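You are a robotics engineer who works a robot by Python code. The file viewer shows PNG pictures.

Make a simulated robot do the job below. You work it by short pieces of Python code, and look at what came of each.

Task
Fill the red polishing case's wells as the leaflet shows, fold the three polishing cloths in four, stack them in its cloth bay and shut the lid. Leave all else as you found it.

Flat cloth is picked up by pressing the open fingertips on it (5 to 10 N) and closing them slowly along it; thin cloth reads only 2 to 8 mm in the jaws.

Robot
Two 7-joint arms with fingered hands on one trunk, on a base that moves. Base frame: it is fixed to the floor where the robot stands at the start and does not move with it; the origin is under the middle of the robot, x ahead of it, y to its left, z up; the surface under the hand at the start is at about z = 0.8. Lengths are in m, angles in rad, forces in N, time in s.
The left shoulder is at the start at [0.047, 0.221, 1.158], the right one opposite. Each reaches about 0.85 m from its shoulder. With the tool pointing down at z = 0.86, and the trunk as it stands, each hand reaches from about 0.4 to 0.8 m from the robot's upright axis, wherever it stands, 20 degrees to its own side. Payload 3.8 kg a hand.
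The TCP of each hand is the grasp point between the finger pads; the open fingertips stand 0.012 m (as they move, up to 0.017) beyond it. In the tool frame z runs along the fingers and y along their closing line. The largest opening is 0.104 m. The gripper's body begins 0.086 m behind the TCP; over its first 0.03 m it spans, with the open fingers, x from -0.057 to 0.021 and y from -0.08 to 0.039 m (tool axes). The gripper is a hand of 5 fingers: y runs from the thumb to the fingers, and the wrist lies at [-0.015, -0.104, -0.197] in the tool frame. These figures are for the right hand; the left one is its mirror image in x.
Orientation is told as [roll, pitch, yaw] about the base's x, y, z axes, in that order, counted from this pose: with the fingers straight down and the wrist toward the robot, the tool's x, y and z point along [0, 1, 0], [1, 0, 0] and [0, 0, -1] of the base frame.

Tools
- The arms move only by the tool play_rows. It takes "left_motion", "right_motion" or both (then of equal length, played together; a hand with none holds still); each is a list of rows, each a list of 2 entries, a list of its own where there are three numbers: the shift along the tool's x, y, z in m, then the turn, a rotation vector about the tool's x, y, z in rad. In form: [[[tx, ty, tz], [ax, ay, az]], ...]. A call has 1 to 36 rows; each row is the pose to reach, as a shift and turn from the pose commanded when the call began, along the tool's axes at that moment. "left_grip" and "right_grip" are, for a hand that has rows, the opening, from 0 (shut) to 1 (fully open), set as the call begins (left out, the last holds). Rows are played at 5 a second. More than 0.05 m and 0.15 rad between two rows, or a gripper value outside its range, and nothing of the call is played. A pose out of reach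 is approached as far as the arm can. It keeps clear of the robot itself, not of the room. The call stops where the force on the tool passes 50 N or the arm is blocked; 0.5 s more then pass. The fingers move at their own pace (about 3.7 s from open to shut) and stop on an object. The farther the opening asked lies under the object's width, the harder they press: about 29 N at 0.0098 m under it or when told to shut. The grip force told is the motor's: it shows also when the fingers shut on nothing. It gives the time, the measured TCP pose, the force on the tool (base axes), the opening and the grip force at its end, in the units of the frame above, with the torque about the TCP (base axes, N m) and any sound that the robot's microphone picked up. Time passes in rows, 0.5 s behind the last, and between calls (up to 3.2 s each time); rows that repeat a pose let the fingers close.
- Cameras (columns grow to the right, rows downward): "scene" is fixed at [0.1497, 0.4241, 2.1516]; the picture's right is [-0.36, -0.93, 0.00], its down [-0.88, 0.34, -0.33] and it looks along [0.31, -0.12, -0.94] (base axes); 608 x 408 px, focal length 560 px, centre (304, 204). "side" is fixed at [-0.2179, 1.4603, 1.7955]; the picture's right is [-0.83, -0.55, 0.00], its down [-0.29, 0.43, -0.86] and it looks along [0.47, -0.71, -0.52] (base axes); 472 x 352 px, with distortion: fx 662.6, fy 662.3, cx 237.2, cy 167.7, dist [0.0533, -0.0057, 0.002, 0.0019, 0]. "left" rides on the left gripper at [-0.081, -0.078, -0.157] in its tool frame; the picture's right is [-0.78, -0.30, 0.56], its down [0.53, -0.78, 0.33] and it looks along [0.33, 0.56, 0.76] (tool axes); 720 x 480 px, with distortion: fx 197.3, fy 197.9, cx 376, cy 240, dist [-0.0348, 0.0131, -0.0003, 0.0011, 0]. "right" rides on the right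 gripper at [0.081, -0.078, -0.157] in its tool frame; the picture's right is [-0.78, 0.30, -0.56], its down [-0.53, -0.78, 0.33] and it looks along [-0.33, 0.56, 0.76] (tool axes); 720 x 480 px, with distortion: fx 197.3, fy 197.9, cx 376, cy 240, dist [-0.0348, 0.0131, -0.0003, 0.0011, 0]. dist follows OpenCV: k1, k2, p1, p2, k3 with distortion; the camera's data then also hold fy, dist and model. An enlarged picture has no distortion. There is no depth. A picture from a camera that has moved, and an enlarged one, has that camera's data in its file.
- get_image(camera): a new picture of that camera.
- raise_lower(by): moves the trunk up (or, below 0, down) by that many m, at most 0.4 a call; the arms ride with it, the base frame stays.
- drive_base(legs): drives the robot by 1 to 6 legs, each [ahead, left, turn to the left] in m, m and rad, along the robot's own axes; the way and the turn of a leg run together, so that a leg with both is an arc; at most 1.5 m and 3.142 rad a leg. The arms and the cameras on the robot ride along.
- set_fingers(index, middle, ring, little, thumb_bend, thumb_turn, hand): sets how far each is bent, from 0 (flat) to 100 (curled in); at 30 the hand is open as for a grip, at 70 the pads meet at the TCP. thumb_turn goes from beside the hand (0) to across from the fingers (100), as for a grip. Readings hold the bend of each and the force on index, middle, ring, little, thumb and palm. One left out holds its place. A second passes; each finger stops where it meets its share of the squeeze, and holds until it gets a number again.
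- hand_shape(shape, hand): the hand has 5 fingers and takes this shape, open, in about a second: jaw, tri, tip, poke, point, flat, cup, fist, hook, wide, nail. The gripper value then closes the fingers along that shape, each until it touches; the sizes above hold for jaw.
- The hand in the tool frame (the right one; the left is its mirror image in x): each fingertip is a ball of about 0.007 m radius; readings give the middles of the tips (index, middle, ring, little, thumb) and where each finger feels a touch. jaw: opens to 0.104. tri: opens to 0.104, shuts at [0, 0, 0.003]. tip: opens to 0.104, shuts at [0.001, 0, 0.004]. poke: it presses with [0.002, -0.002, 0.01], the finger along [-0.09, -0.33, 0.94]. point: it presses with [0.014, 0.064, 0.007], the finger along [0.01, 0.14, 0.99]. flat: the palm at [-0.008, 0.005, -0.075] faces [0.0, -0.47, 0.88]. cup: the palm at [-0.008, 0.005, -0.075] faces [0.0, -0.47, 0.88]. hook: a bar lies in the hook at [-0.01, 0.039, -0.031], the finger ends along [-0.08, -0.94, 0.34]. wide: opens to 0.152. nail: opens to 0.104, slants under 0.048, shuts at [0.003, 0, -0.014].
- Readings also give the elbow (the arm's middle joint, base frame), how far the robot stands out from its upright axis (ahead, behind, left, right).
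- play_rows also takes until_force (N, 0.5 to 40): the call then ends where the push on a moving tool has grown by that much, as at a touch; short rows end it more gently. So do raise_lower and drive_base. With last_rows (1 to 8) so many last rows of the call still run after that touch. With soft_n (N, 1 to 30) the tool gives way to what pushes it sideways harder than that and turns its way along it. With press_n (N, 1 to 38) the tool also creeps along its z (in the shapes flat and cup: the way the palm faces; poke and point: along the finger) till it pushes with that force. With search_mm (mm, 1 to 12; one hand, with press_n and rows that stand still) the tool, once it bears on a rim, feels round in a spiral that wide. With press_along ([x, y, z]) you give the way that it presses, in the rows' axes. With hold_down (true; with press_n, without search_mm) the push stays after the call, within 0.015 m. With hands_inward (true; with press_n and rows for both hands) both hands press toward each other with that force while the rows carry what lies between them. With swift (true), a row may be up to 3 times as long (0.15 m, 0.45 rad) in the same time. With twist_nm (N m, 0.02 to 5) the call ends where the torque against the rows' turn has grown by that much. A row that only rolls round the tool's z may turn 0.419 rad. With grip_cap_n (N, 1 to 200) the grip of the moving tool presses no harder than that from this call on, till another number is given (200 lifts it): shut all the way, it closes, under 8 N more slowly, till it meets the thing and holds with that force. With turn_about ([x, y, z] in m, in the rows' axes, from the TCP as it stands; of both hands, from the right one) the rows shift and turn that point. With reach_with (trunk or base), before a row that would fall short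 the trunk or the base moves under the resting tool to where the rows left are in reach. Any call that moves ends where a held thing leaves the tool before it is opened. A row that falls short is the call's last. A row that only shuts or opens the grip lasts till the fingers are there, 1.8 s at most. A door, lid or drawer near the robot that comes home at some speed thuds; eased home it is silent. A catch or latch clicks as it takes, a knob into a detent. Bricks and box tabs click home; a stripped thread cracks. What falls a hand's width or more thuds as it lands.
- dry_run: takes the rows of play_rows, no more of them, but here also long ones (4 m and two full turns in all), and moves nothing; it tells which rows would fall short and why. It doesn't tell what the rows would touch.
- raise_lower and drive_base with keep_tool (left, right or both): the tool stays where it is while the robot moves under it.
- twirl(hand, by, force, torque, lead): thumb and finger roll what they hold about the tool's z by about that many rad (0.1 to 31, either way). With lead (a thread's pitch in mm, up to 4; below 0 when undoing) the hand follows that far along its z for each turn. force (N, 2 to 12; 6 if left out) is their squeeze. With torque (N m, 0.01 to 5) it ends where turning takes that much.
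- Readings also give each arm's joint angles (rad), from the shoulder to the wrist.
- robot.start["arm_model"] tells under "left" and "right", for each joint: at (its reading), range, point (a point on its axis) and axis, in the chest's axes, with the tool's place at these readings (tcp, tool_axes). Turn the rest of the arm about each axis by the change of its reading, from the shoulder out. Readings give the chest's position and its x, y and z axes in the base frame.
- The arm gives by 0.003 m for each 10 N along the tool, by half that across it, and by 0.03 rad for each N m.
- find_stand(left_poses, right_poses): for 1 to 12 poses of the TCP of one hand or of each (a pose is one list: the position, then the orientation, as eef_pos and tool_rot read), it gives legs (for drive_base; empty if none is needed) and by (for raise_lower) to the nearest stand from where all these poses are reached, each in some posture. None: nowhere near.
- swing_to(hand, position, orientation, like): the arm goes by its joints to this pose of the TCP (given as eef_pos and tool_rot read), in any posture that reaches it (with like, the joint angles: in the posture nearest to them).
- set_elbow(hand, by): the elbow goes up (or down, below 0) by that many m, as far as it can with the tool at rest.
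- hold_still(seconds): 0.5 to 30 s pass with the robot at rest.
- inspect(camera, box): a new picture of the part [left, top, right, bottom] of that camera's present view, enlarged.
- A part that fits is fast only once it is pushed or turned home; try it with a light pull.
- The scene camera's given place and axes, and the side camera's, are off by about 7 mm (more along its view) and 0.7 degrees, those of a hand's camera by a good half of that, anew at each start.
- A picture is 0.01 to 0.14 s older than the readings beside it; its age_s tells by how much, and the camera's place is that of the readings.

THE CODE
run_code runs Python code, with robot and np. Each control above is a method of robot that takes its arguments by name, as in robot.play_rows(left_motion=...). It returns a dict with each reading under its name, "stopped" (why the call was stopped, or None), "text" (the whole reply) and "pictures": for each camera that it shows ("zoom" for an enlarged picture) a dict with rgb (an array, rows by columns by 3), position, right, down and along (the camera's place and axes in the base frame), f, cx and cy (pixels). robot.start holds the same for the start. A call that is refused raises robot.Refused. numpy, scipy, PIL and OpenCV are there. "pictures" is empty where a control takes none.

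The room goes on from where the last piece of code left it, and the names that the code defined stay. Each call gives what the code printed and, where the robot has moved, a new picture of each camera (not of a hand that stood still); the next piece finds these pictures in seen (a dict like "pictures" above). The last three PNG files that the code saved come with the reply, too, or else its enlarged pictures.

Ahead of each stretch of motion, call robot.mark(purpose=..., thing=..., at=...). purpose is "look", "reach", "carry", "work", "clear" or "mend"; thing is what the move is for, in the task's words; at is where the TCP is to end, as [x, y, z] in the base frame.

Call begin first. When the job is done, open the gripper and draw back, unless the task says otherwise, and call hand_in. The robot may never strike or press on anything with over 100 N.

Request:
begin()

```text
The code runs in /workdir/runs/start0.
t: 0.0
left_eef_pos: [0.3963, 0.2955, 1.0315]
left_tool_rot: [0.005, 0.007, 0.0]
left_wrist_force: [0.0, 0.0, 0.0]
left_wrist_torque: [0.0, 0.0, 0.0]
left_gripper_width: 0.1037
left_finger_force: 0.1
left_shape: jaw
left_bend: [30.0, 30.0, 30.0, 30.0, 30.0, 97.0]
left_finger forces: [0.0, 0.1, 0.0, 0.1, 0.0, 0.0]
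left_fingertips: [[-0.0058, 0.058, 0.0026], [0.0107, 0.0596, 0.0042], [0.0278, 0.06, 0.0001], [0.0434, 0.0569, -0.0192], [-0.0006, -0.0594, 0.0023]]
left_joint angles: [0.368, 0.878, 0.25, 2.44, 0.967, -1.899, 0.532]
left_elbow: [0.1181, 0.4501, 0.9889]
right_eef_pos: [0.5928, -0.0631, 1.0247]
right_tool_rot: [0.002, -0.002, 0.004]
right_wrist_force: [0.0, 0.0, 0.0]
right_wrist_torque: [0.0, 0.0, 0.0]
right_gripper_width: 0.1037
right_finger_force: 0.0
right_shape: jaw
right_bend: [30.0, 30.0, 30.0, 30.0, 30.0, 97.0]
right_finger forces: [0.0, 0.1, 0.1, 0.0, 0.0, 0.0]
right_fingertips: [[0.0063, 0.0583, 0.0035], [-0.011, 0.0596, 0.0041], [-0.0279, 0.0589, 0.0002], [-0.0429, 0.0573, -0.0194], [0.0002, -0.059, 0.0018]]
right_joint angles: [1.346, 0.419, -0.935, 1.637, 0.696, -1.663, 0.869]
right_elbow: [0.312, -0.318, 1.0791]
trunk travel left (down, up): [-0.236, 0.221]
robot x, y, heading: [0.0044, -0.0003, -0.0]
stands out: [0.67, 0.32, 0.53, 0.4]
chest position: [0.0075, 0.0, 1.1632]
chest axes: [[0.9917, -0.0001, -0.1288], [0.0001, 1.0, -0.0001], [0.1288, 0.0001, 0.9917]]
at 0 s; pictures: scene, right, left, side
```

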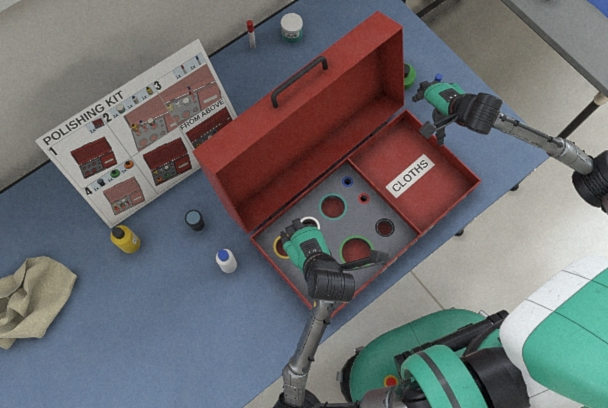

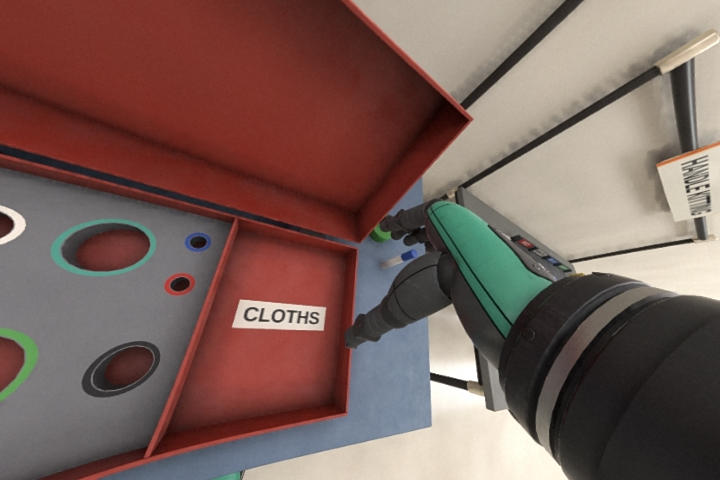

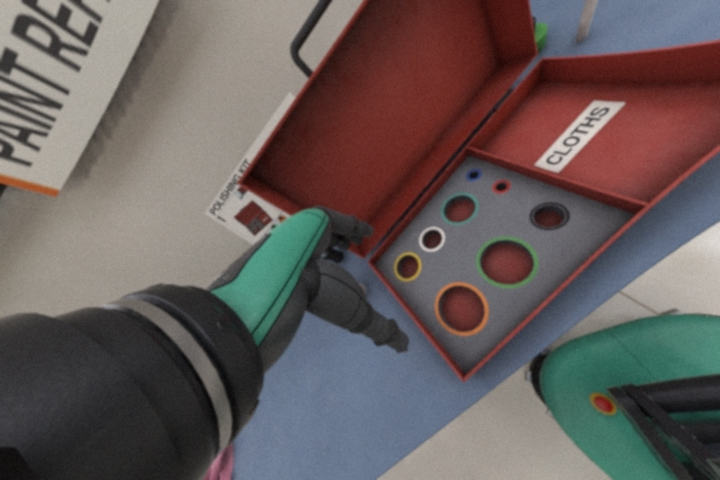

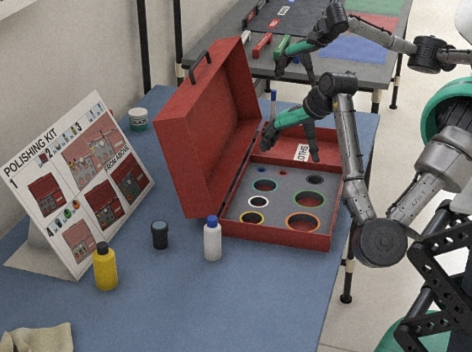

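```python
from PIL import Image
import os
def save(p,name,scale=1):
    im=Image.fromarray(p['rgb'])
    if scale!=1: im=im.resize((int(im.width*scale),int(im.height*scale)),Image.LANCZOS)
    im.save(name)
r=robot.inspect(camera='scene',box=[30,30,240,235])
print(r.keys()); z=r['pictures']['zoom']; print({k:(v if k!='rgb' else v.shape) for k,v in z.items()})
save(z,'a.png')
r=robot.inspect(camera='side',box=[0,85,165,285]);z=r['pictures']['zoom'];save(z,'b.png')
print(robot.start.keys())
print(robot.start['arm_model'])
```

```text
dict_keys(['stopped', 'text', '1.99 times; it has an f, cx and cy of its own', 'pictures'])
{'position': array([0.1497, 0.4241, 2.1516]), 'right': array([-0.3619, -0.9322,  0.    ]), 'down': array([-0.8792,  0.3413, -0.3324]), 'along': array([ 0.3099, -0.1203, -0.9431]), 'f': 1115.5, 'cx': 605.0, 'cy': 346.3, 'age_s': 0.023, 'rgb': (408, 608, 3)}
dict_keys(['stopped', 'text', 't', 'left_eef_pos', 'left_tool_rot', 'left_wrist_force', 'left_wrist_torque', 'left_gripper_width', 'left_finger_force', 'left_shape', 'left_bend', 'left_finger forces', 'left_fingertips', 'left_joint angles', 'left_elbow', 'right_eef_pos', 'right_tool_rot', 'right_wrist_force', 'right_wrist_torque', 'right_gripper_width', 'right_finger_force', 'right_shape', 'right_bend', 'right_finger forces', 'right_fingertips', 'right_joint angles', 'right_elbow', 'trunk travel left (down, up)', 'robot x, y, heading', 'stands out', 'chest position', 'chest axes', 'pictures', 'arm_model'])
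{'left': {'at': [0.36879, 0.87738, 0.24923, 2.43927, 0.96726, -1.89839, 0.53267], 'range': [[-1.15192, 2.96706], [-0.40143, 2.56563], [-2.56563, 2.56563], [0.03491, 2.51327], [-2.86234, 2.86234], [-2.00713, 2.00713], [-3.00197, 3.00197]], 'point': [[0.0397, 0.152, 0.0002], [0.0397, 0.221, 0.0002], [0.0599, 0.2884, -0.052], [0.1317, 0.4503, -0.1583], [0.1932, 0.4176, -0.0743], [0.2743, 0.3094, 0.103], [0.3125, 0.3097, 0.0635]], 'axis': [[0.0, -1.0, -0.0001], [0.9327, 0.0, 0.3607], [-0.2306, -0.7691, 0.5961], [0.4989, -0.6194, -0.6062], [-0.3637, 0.4852, -0.7952], [-0.3646, -0.8597, -0.3578], [-0.6945, -0.0048, 0.7194]], 'slides': [False, False, False, False, False, False, False], 'tcp': [0.402, 0.2956, -0.0801], 'tool_axes': [[-0.0008, 1.0, 0.0059], [0.9926, 0.0001, 0.1217], [0.1217, 0.006, -0.9925]]}, 'right': {'at': [1.34513, 0.41801, -0.93532, 1.63729, 0.69621, -1.6633, 0.86882], 'range': [[-1.15192, 2.96706], [-0.40143, 2.56563], [-2.56563, 2.56563], [0.03491, 2.51327], [-2.86234, 2.86234], [-2.00713, 2.00713], [-3.00197, 3.00197]], 'point': [[0.0397, -0.1522, 0.0002], [0.0397, -0.2212, 0.0002], [0.1177, -0.2567, -0.0177], [0.3132, -0.318, -0.0445], [0.3814, -0.2487, 0.0048], [0.4685, -0.079, 0.1204], [0.5071, -0.0788, 0.0812]], 'axis': [[0.0, -1.0, -0.0001], [-0.2235, 0.0001, -0.9747], [0.8908, -0.406, -0.2043], [-0.055, -0.5426, 0.8382], [0.3909, 0.7608, 0.5181], [0.547, -0.6447, 0.534], [0.701, 0.0041, -0.7131]], 'slides': [False, False, False, False, False, False, False], 'tcp': [0.5978, -0.0631, -0.0615], 'tool_axes': [[-0.0039, 1.0, 0.002], [0.9914, 0.0036, 0.1307], [0.1307, 0.0025, -0.9914]]}}
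at 0 s; pictures: a.png, b.png
```

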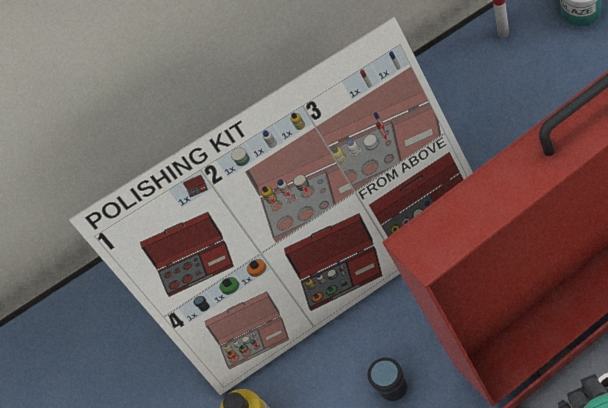

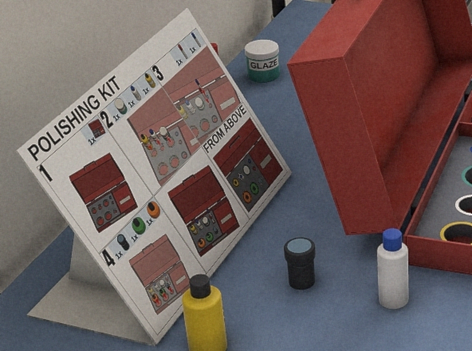

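```python
def zoom(cam,box,name,scale=2):
    r=robot.inspect(camera=cam,box=box); z=r['pictures']['zoom']; save(z,name,scale); return z
z=zoom('scene',[85,75,185,145],'a.png')
z=zoom('scene',[135,45,235,125],'b.png')
z=zoom('scene',[70,135,200,215],'c.png')
```

```text
at 0 s; pictures: a.png, b.png, c.png
```

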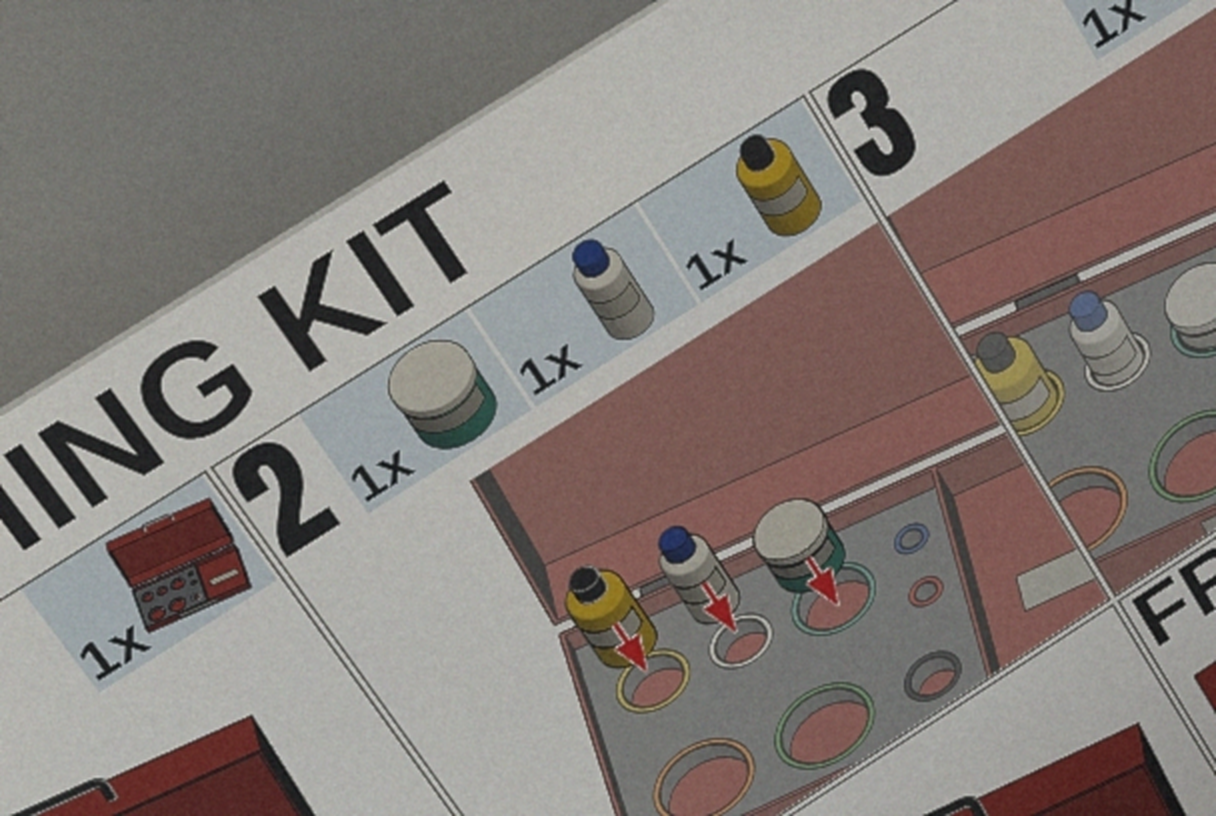

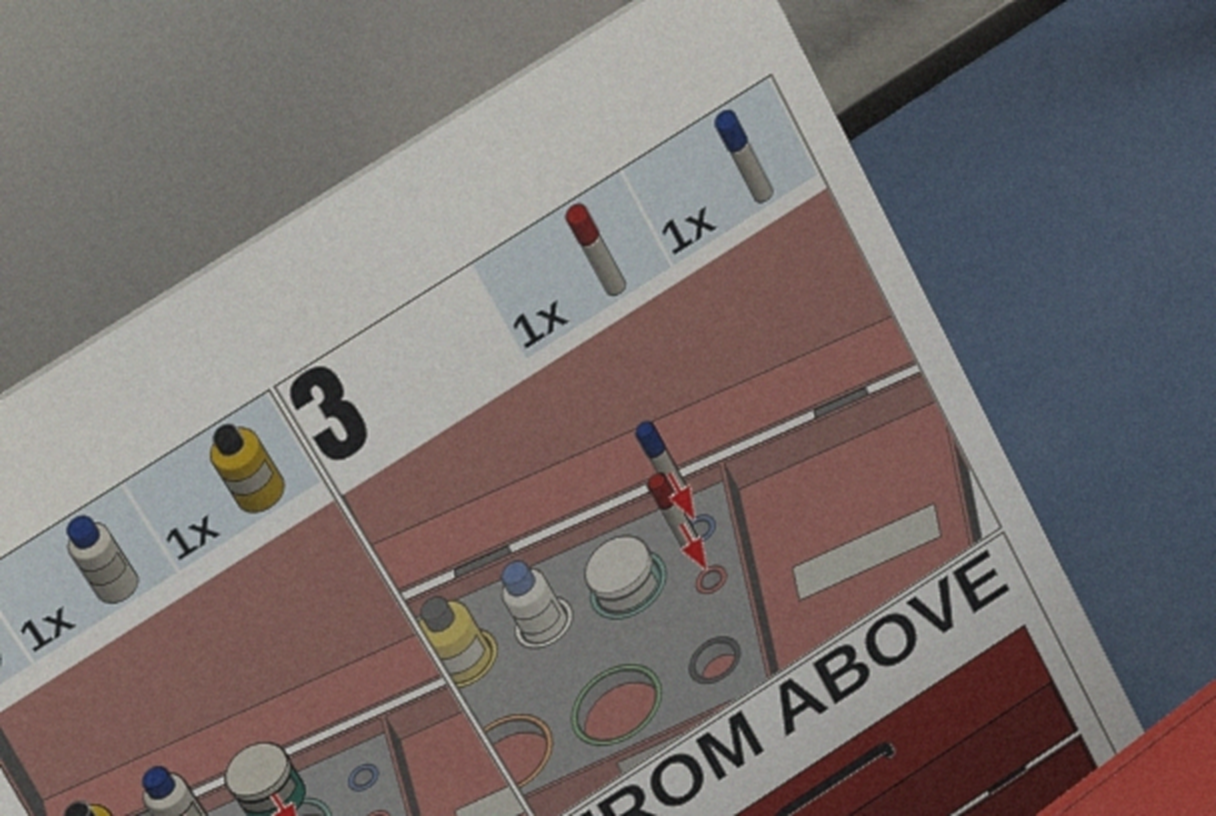

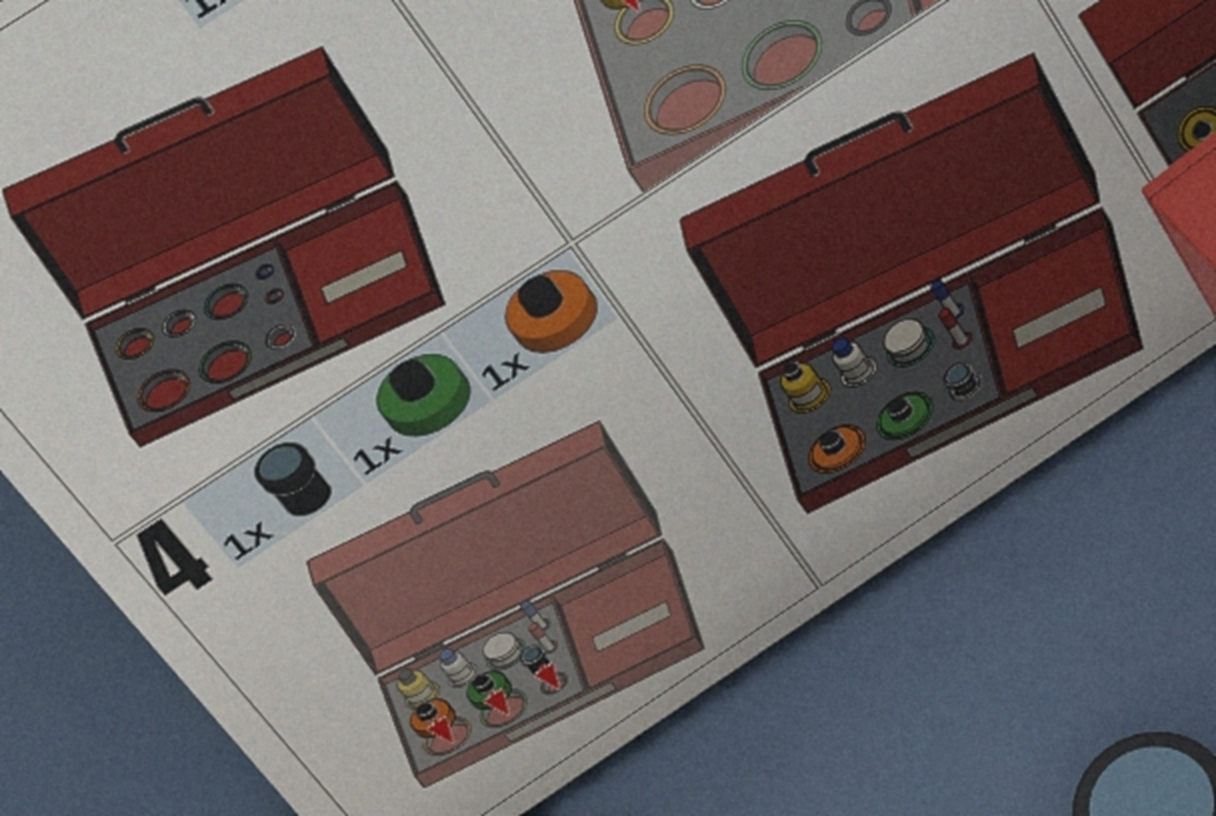

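```python
z=zoom('side',[85,140,165,225],'a.png')
z=zoom('side',[35,180,125,270],'b.png')
z=zoom('side',[50,95,135,180],'c.png')
```

```text
at 0 s; pictures: a.png, b.png, c.png
```

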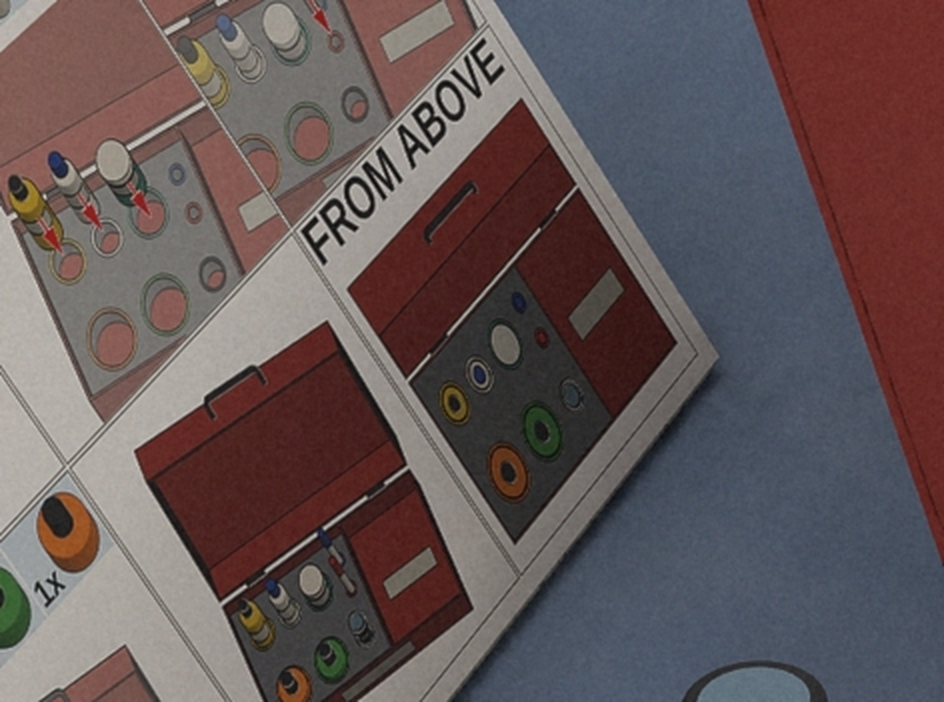

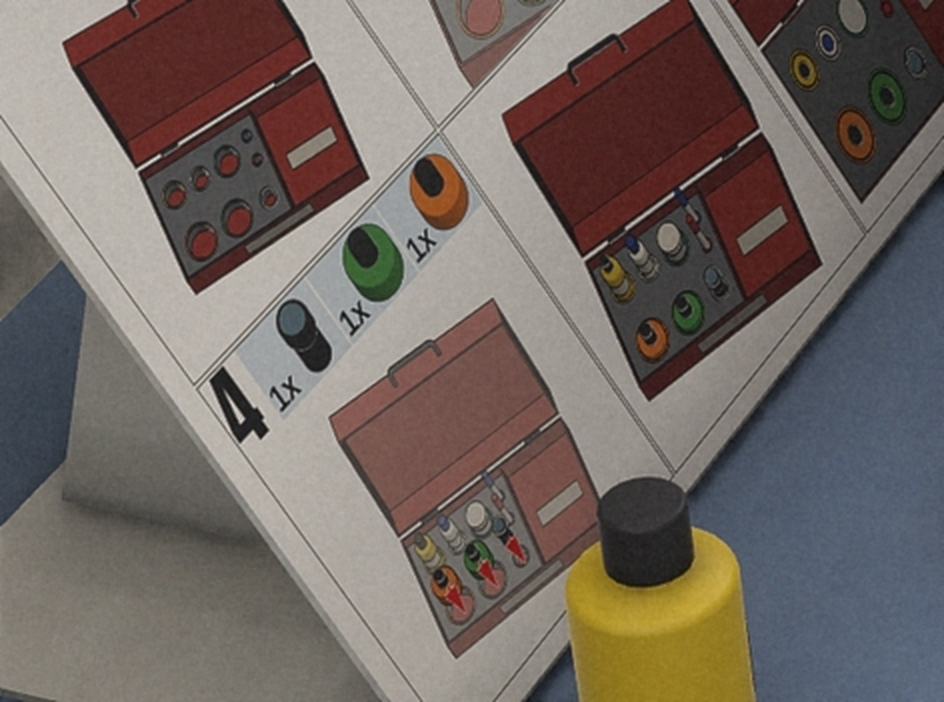

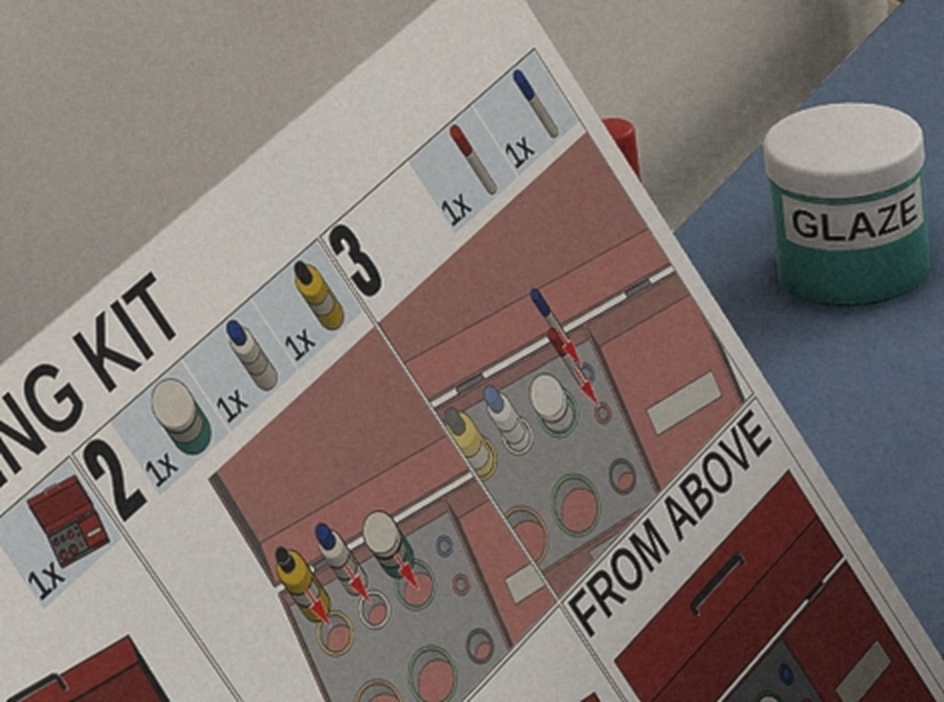

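```python
z=zoom('side',[225,0,425,110],'a.png')
z=zoom('scene',[220,0,470,150],'b.png')
z=zoom('scene',[0,190,260,408],'c.png')
```

```text
at 0 s; pictures: a.png, b.png, c.png
```

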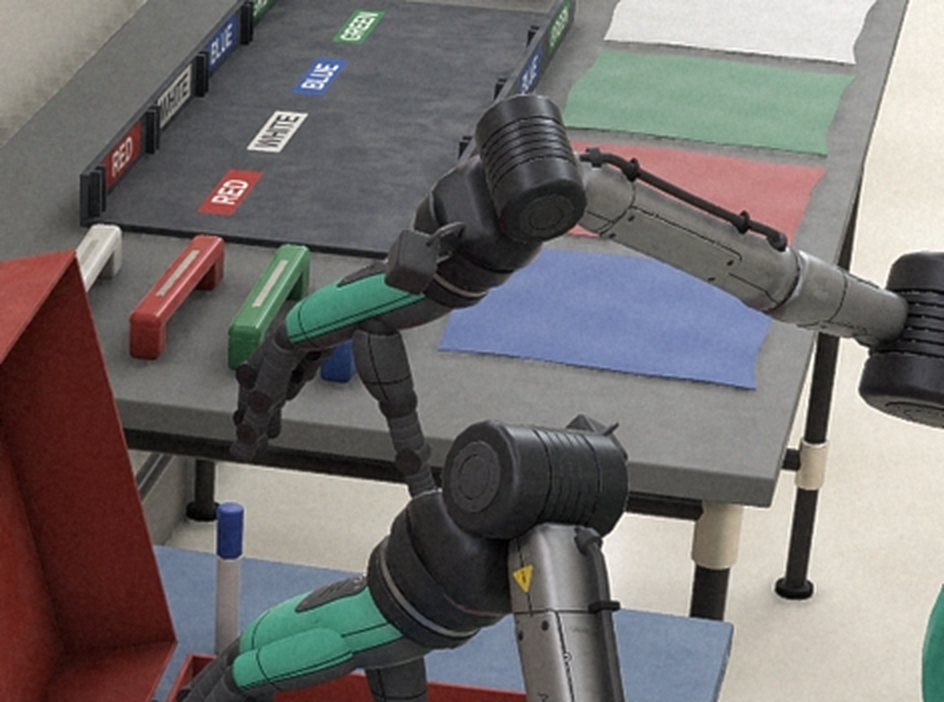

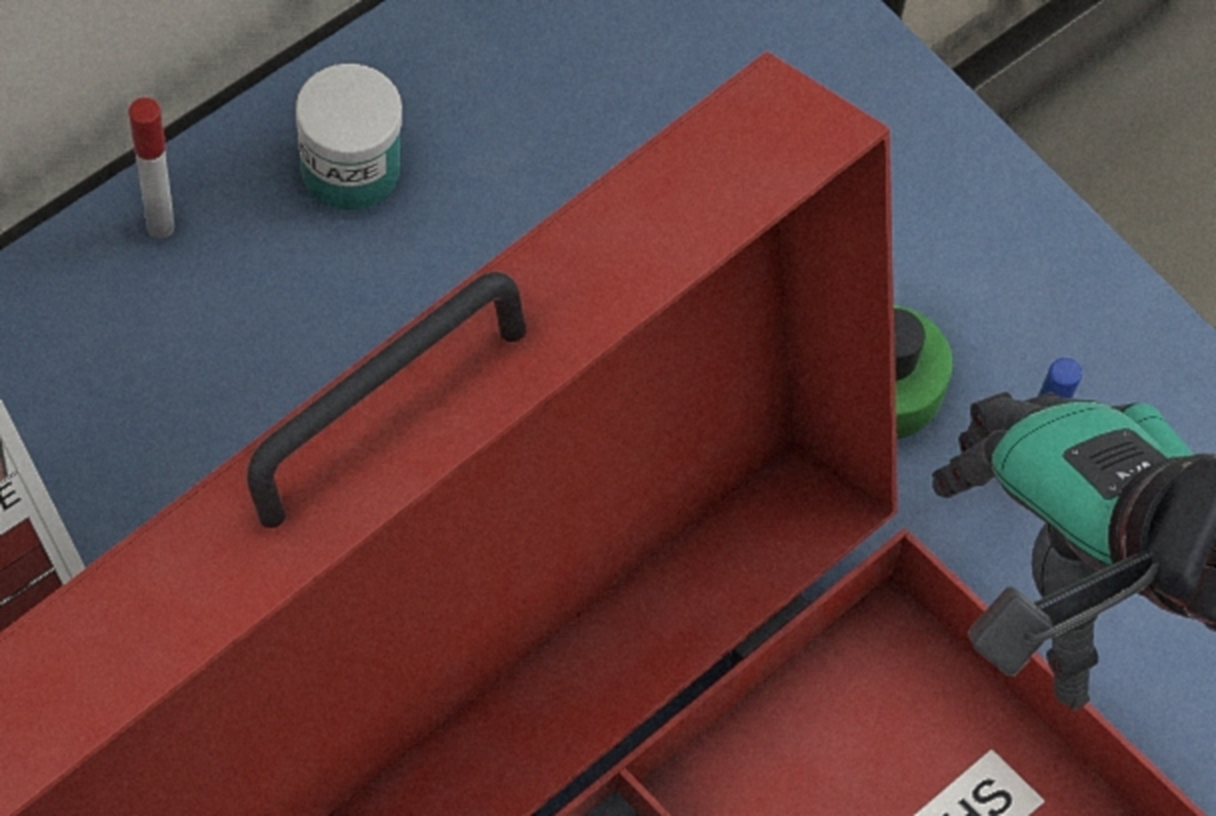

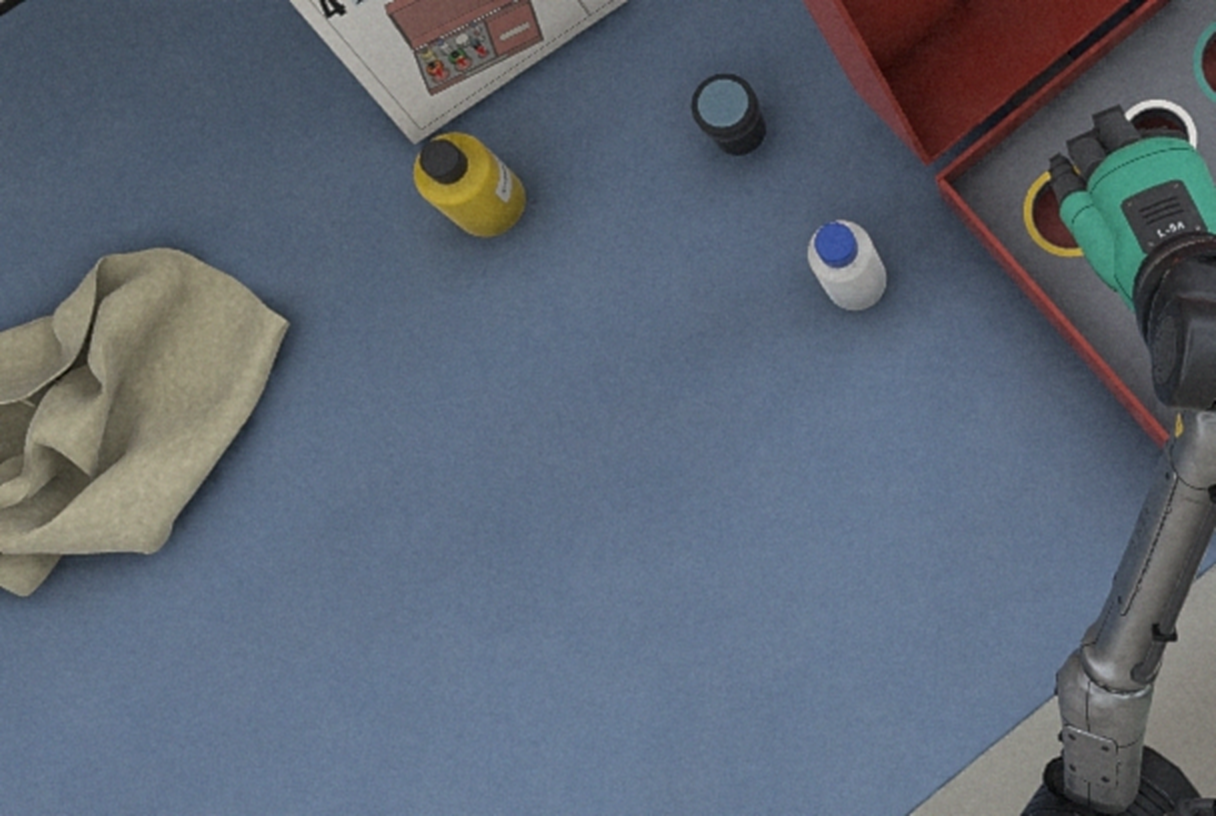

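```python
z=zoom('right',[340,150,600,330],'a.png')
z=zoom('left',[100,330,400,480],'b.png')
z=zoom('scene',[420,0,608,140],'c.png')
```

```text
at 0 s; pictures: a.png, b.png, c.png
```

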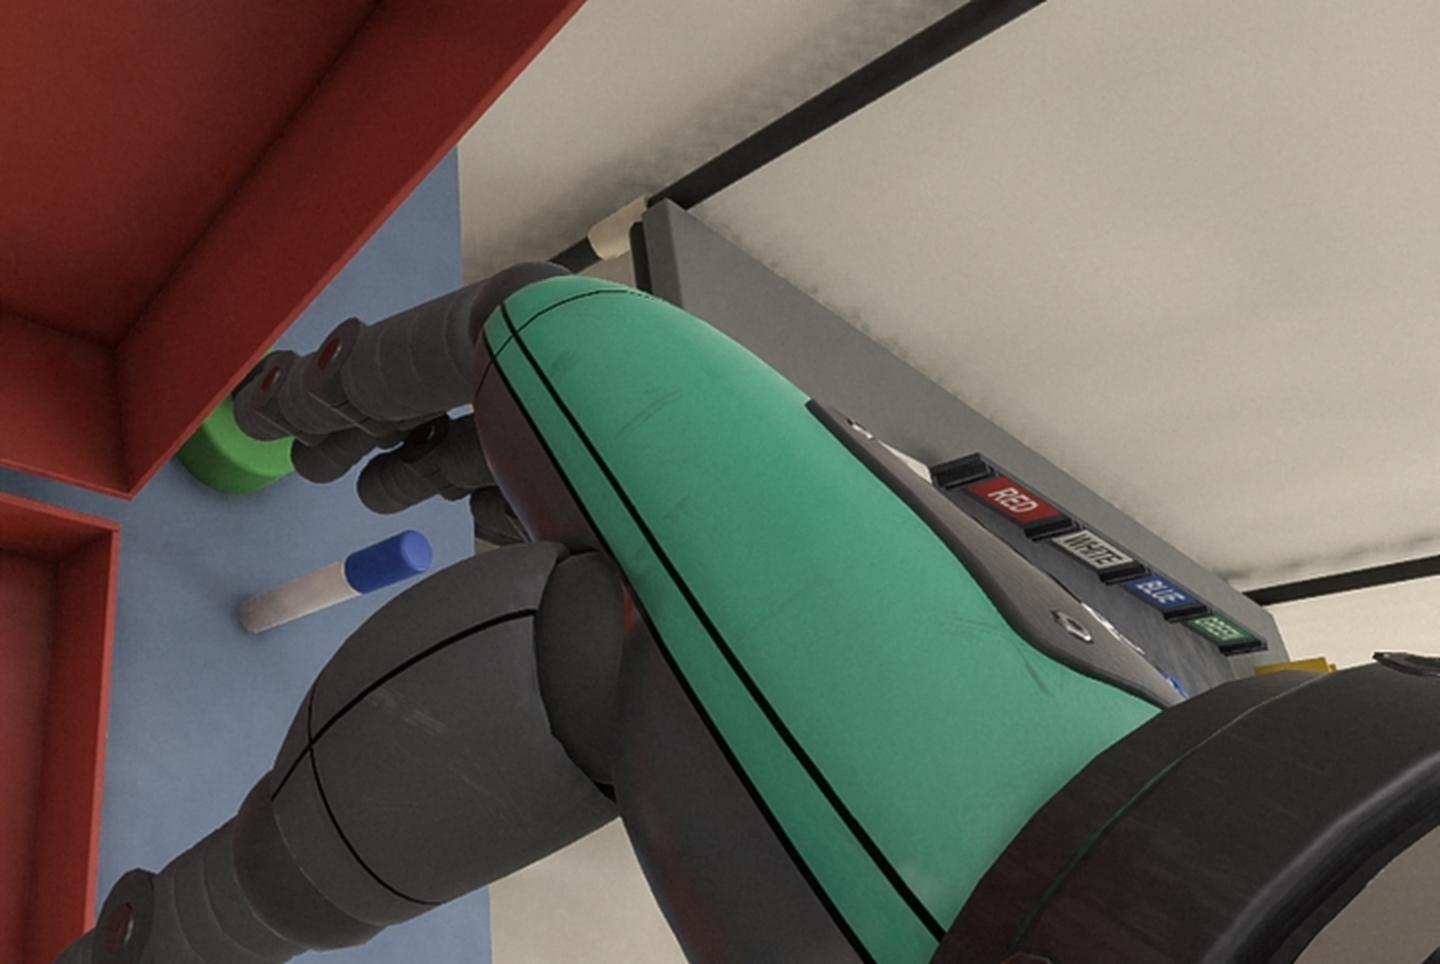

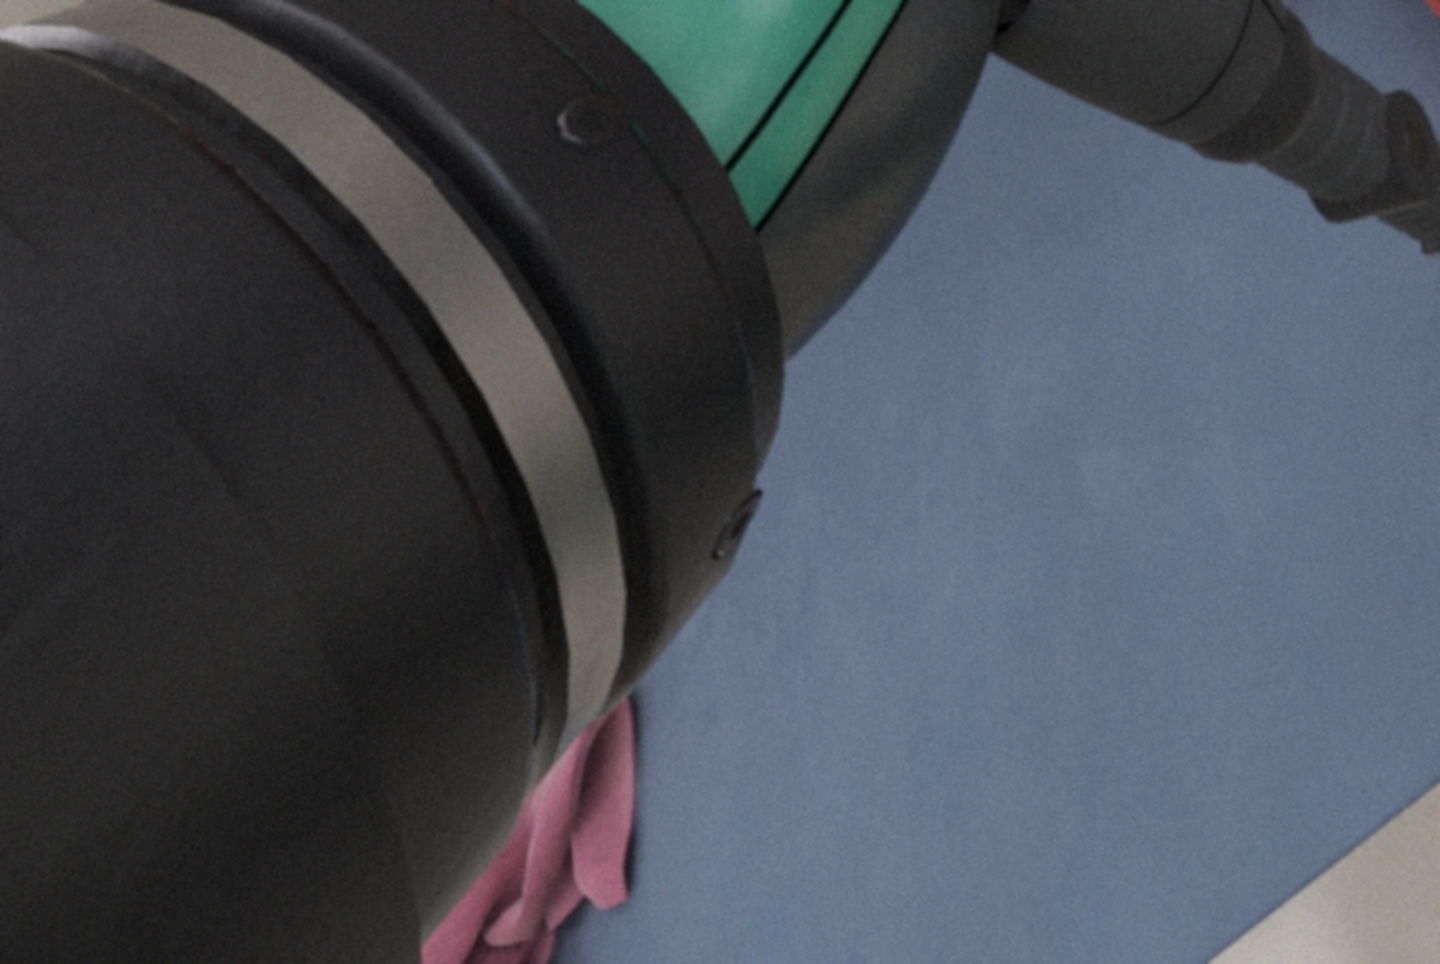

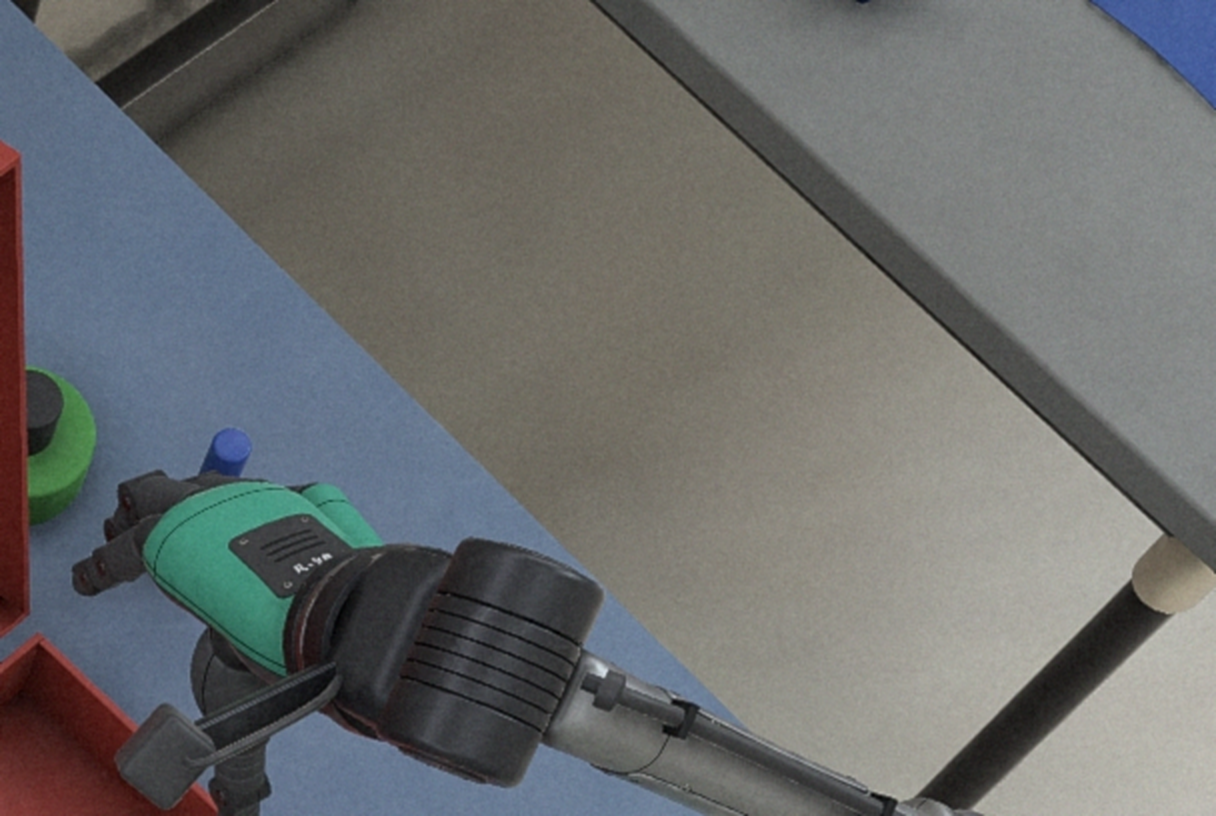

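```python
import cv2
from scipy.spatial.transform import Rotation as Rot
np.set_printoptions(precision=4,suppress=True,linewidth=160)
def ray(p,u,v):
    if p.get('dist') is not None:
        K=np.array([[p['f'],0,p['cx']],[0,p.get('fy',p['f']),p['cy']],[0,0,1.]])
        xy=cv2.undistortPointsIter(np.array([[[u,v]]],float),K,np.array(p['dist'],float),None,None,(cv2.TERM_CRITERIA_COUNT|cv2.TERM_CRITERIA_EPS,100,1e-9))[0,0]
    else:
        xy=np.array([(u-p['cx'])/p['f'],(v-p['cy'])/p.get('fy',p['f'])])
    d=np.array(p['along'])+xy[0]*np.array(p['right'])+xy[1]*np.array(p['down'])
    return np.array(p['position'],float),d/np.linalg.norm(d)
def onz(p,u,v,z):
    o,d=ray(p,u,v); return o+d*(z-o[2])/d[2]
def proj(p,X):
    X=np.atleast_2d(np.array(X,float))-np.array(p['position'])
    c=np.stack([X@np.array(p['right']),X@np.array(p['down']),X@np.array(p['along'])],1)
    x=c[:,0]/c[:,2]; y=c[:,1]/c[:,2]
    if p.get('dist') is not None:
        k1,k2,p1,p2,k3=p['dist']; r2=x*x+y*y; s=1+k1*r2+k2*r2*r2+k3*r2**3
        x,y=x*s+2*p1*x*y+p2*(r2+2*x*x), y*s+p1*(r2+2*y*y)+2*p2*x*y
    return np.stack([p['cx']+p['f']*x,p['cy']+p.get('fy',p['f'])*y],1)
def tri(*obs):
    A=np.zeros((3,3));b=np.zeros(3);R=[]
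    for p,u,v in obs:
        o,d=ray(p,u,v);M=np.eye(3)-np.outer(d,d);A+=M;b+=M@o;R.append((o,M))
    X=np.linalg.solve(A,b)
    return X,np.array([np.linalg.norm(M@(X-o)) for o,M in R])
S0=robot.start['pictures']
for k in S0: print(k,{a:(b if a!='rgb' else b.shape) for a,b in S0[k].items()})
zs=zoom('scene',[230,90,500,330],'a.png')
zd=zoom('side',[190,110,360,260],'b.png',2.5)
zr=zoom('right',[0,150,440,480],'c.png')
```

```text
scene {'position': array([0.1497, 0.4241, 2.1516]), 'right': array([-0.3619, -0.9322,  0.    ]), 'down': array([-0.8792,  0.3413, -0.3324]), 'along': array([ 0.3099, -0.1203, -0.9431]), 'f': 560.5, 'cx': 304.0, 'cy': 204.0, 'age_s': 0.023, 'rgb': (408, 608, 3)}
right {'position': array([0.514 , 0.0174, 1.1828]), 'right': array([ 0.2973, -0.7759,  0.5564]), 'down': array([-0.7751, -0.5364, -0.334 ]), 'along': array([ 0.5575, -0.3321, -0.7609]), 'f': 197.3, 'cx': 376.0, 'cy': 240.0, 'fy': 197.9, 'dist': array([-0.0348,  0.0131, -0.0003,  0.0011,  0.    ]), 'model': 'radial', 'age_s': 0.035, 'rgb': (480, 720, 3)}
left {'position': array([0.3204, 0.212 , 1.1895]), 'right': array([-0.3012, -0.7732, -0.558 ]), 'down': array([-0.7788,  0.5371, -0.324 ]), 'along': array([ 0.5503,  0.337 , -0.764 ]), 'f': 197.3, 'cx': 376.0, 'cy': 240.0, 'fy': 197.9, 'dist': array([-0.0348,  0.0131, -0.0003,  0.0011,  0.    ]), 'model': 'radial', 'age_s': 0.045, 'rgb': (480, 720, 3)}
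side {'position': array([-0.2179,  1.4603,  1.7955]), 'right': array([-0.8342, -0.5515,  0.    ]), 'down': array([-0.2859,  0.4325, -0.8551]), 'along': array([ 0.4715, -0.7133, -0.5185]), 'f': 662.6, 'cx': 237.2, 'cy': 167.7, 'fy': 662.3, 'dist': array([ 0.0533, -0.0057,  0.002 ,  0.0019,  0.    ]), 'model': 'radial', 'age_s': 0.035, 'rgb': (352, 472, 3)}
at 0 s; pictures: a.png, b.png, c.png
```

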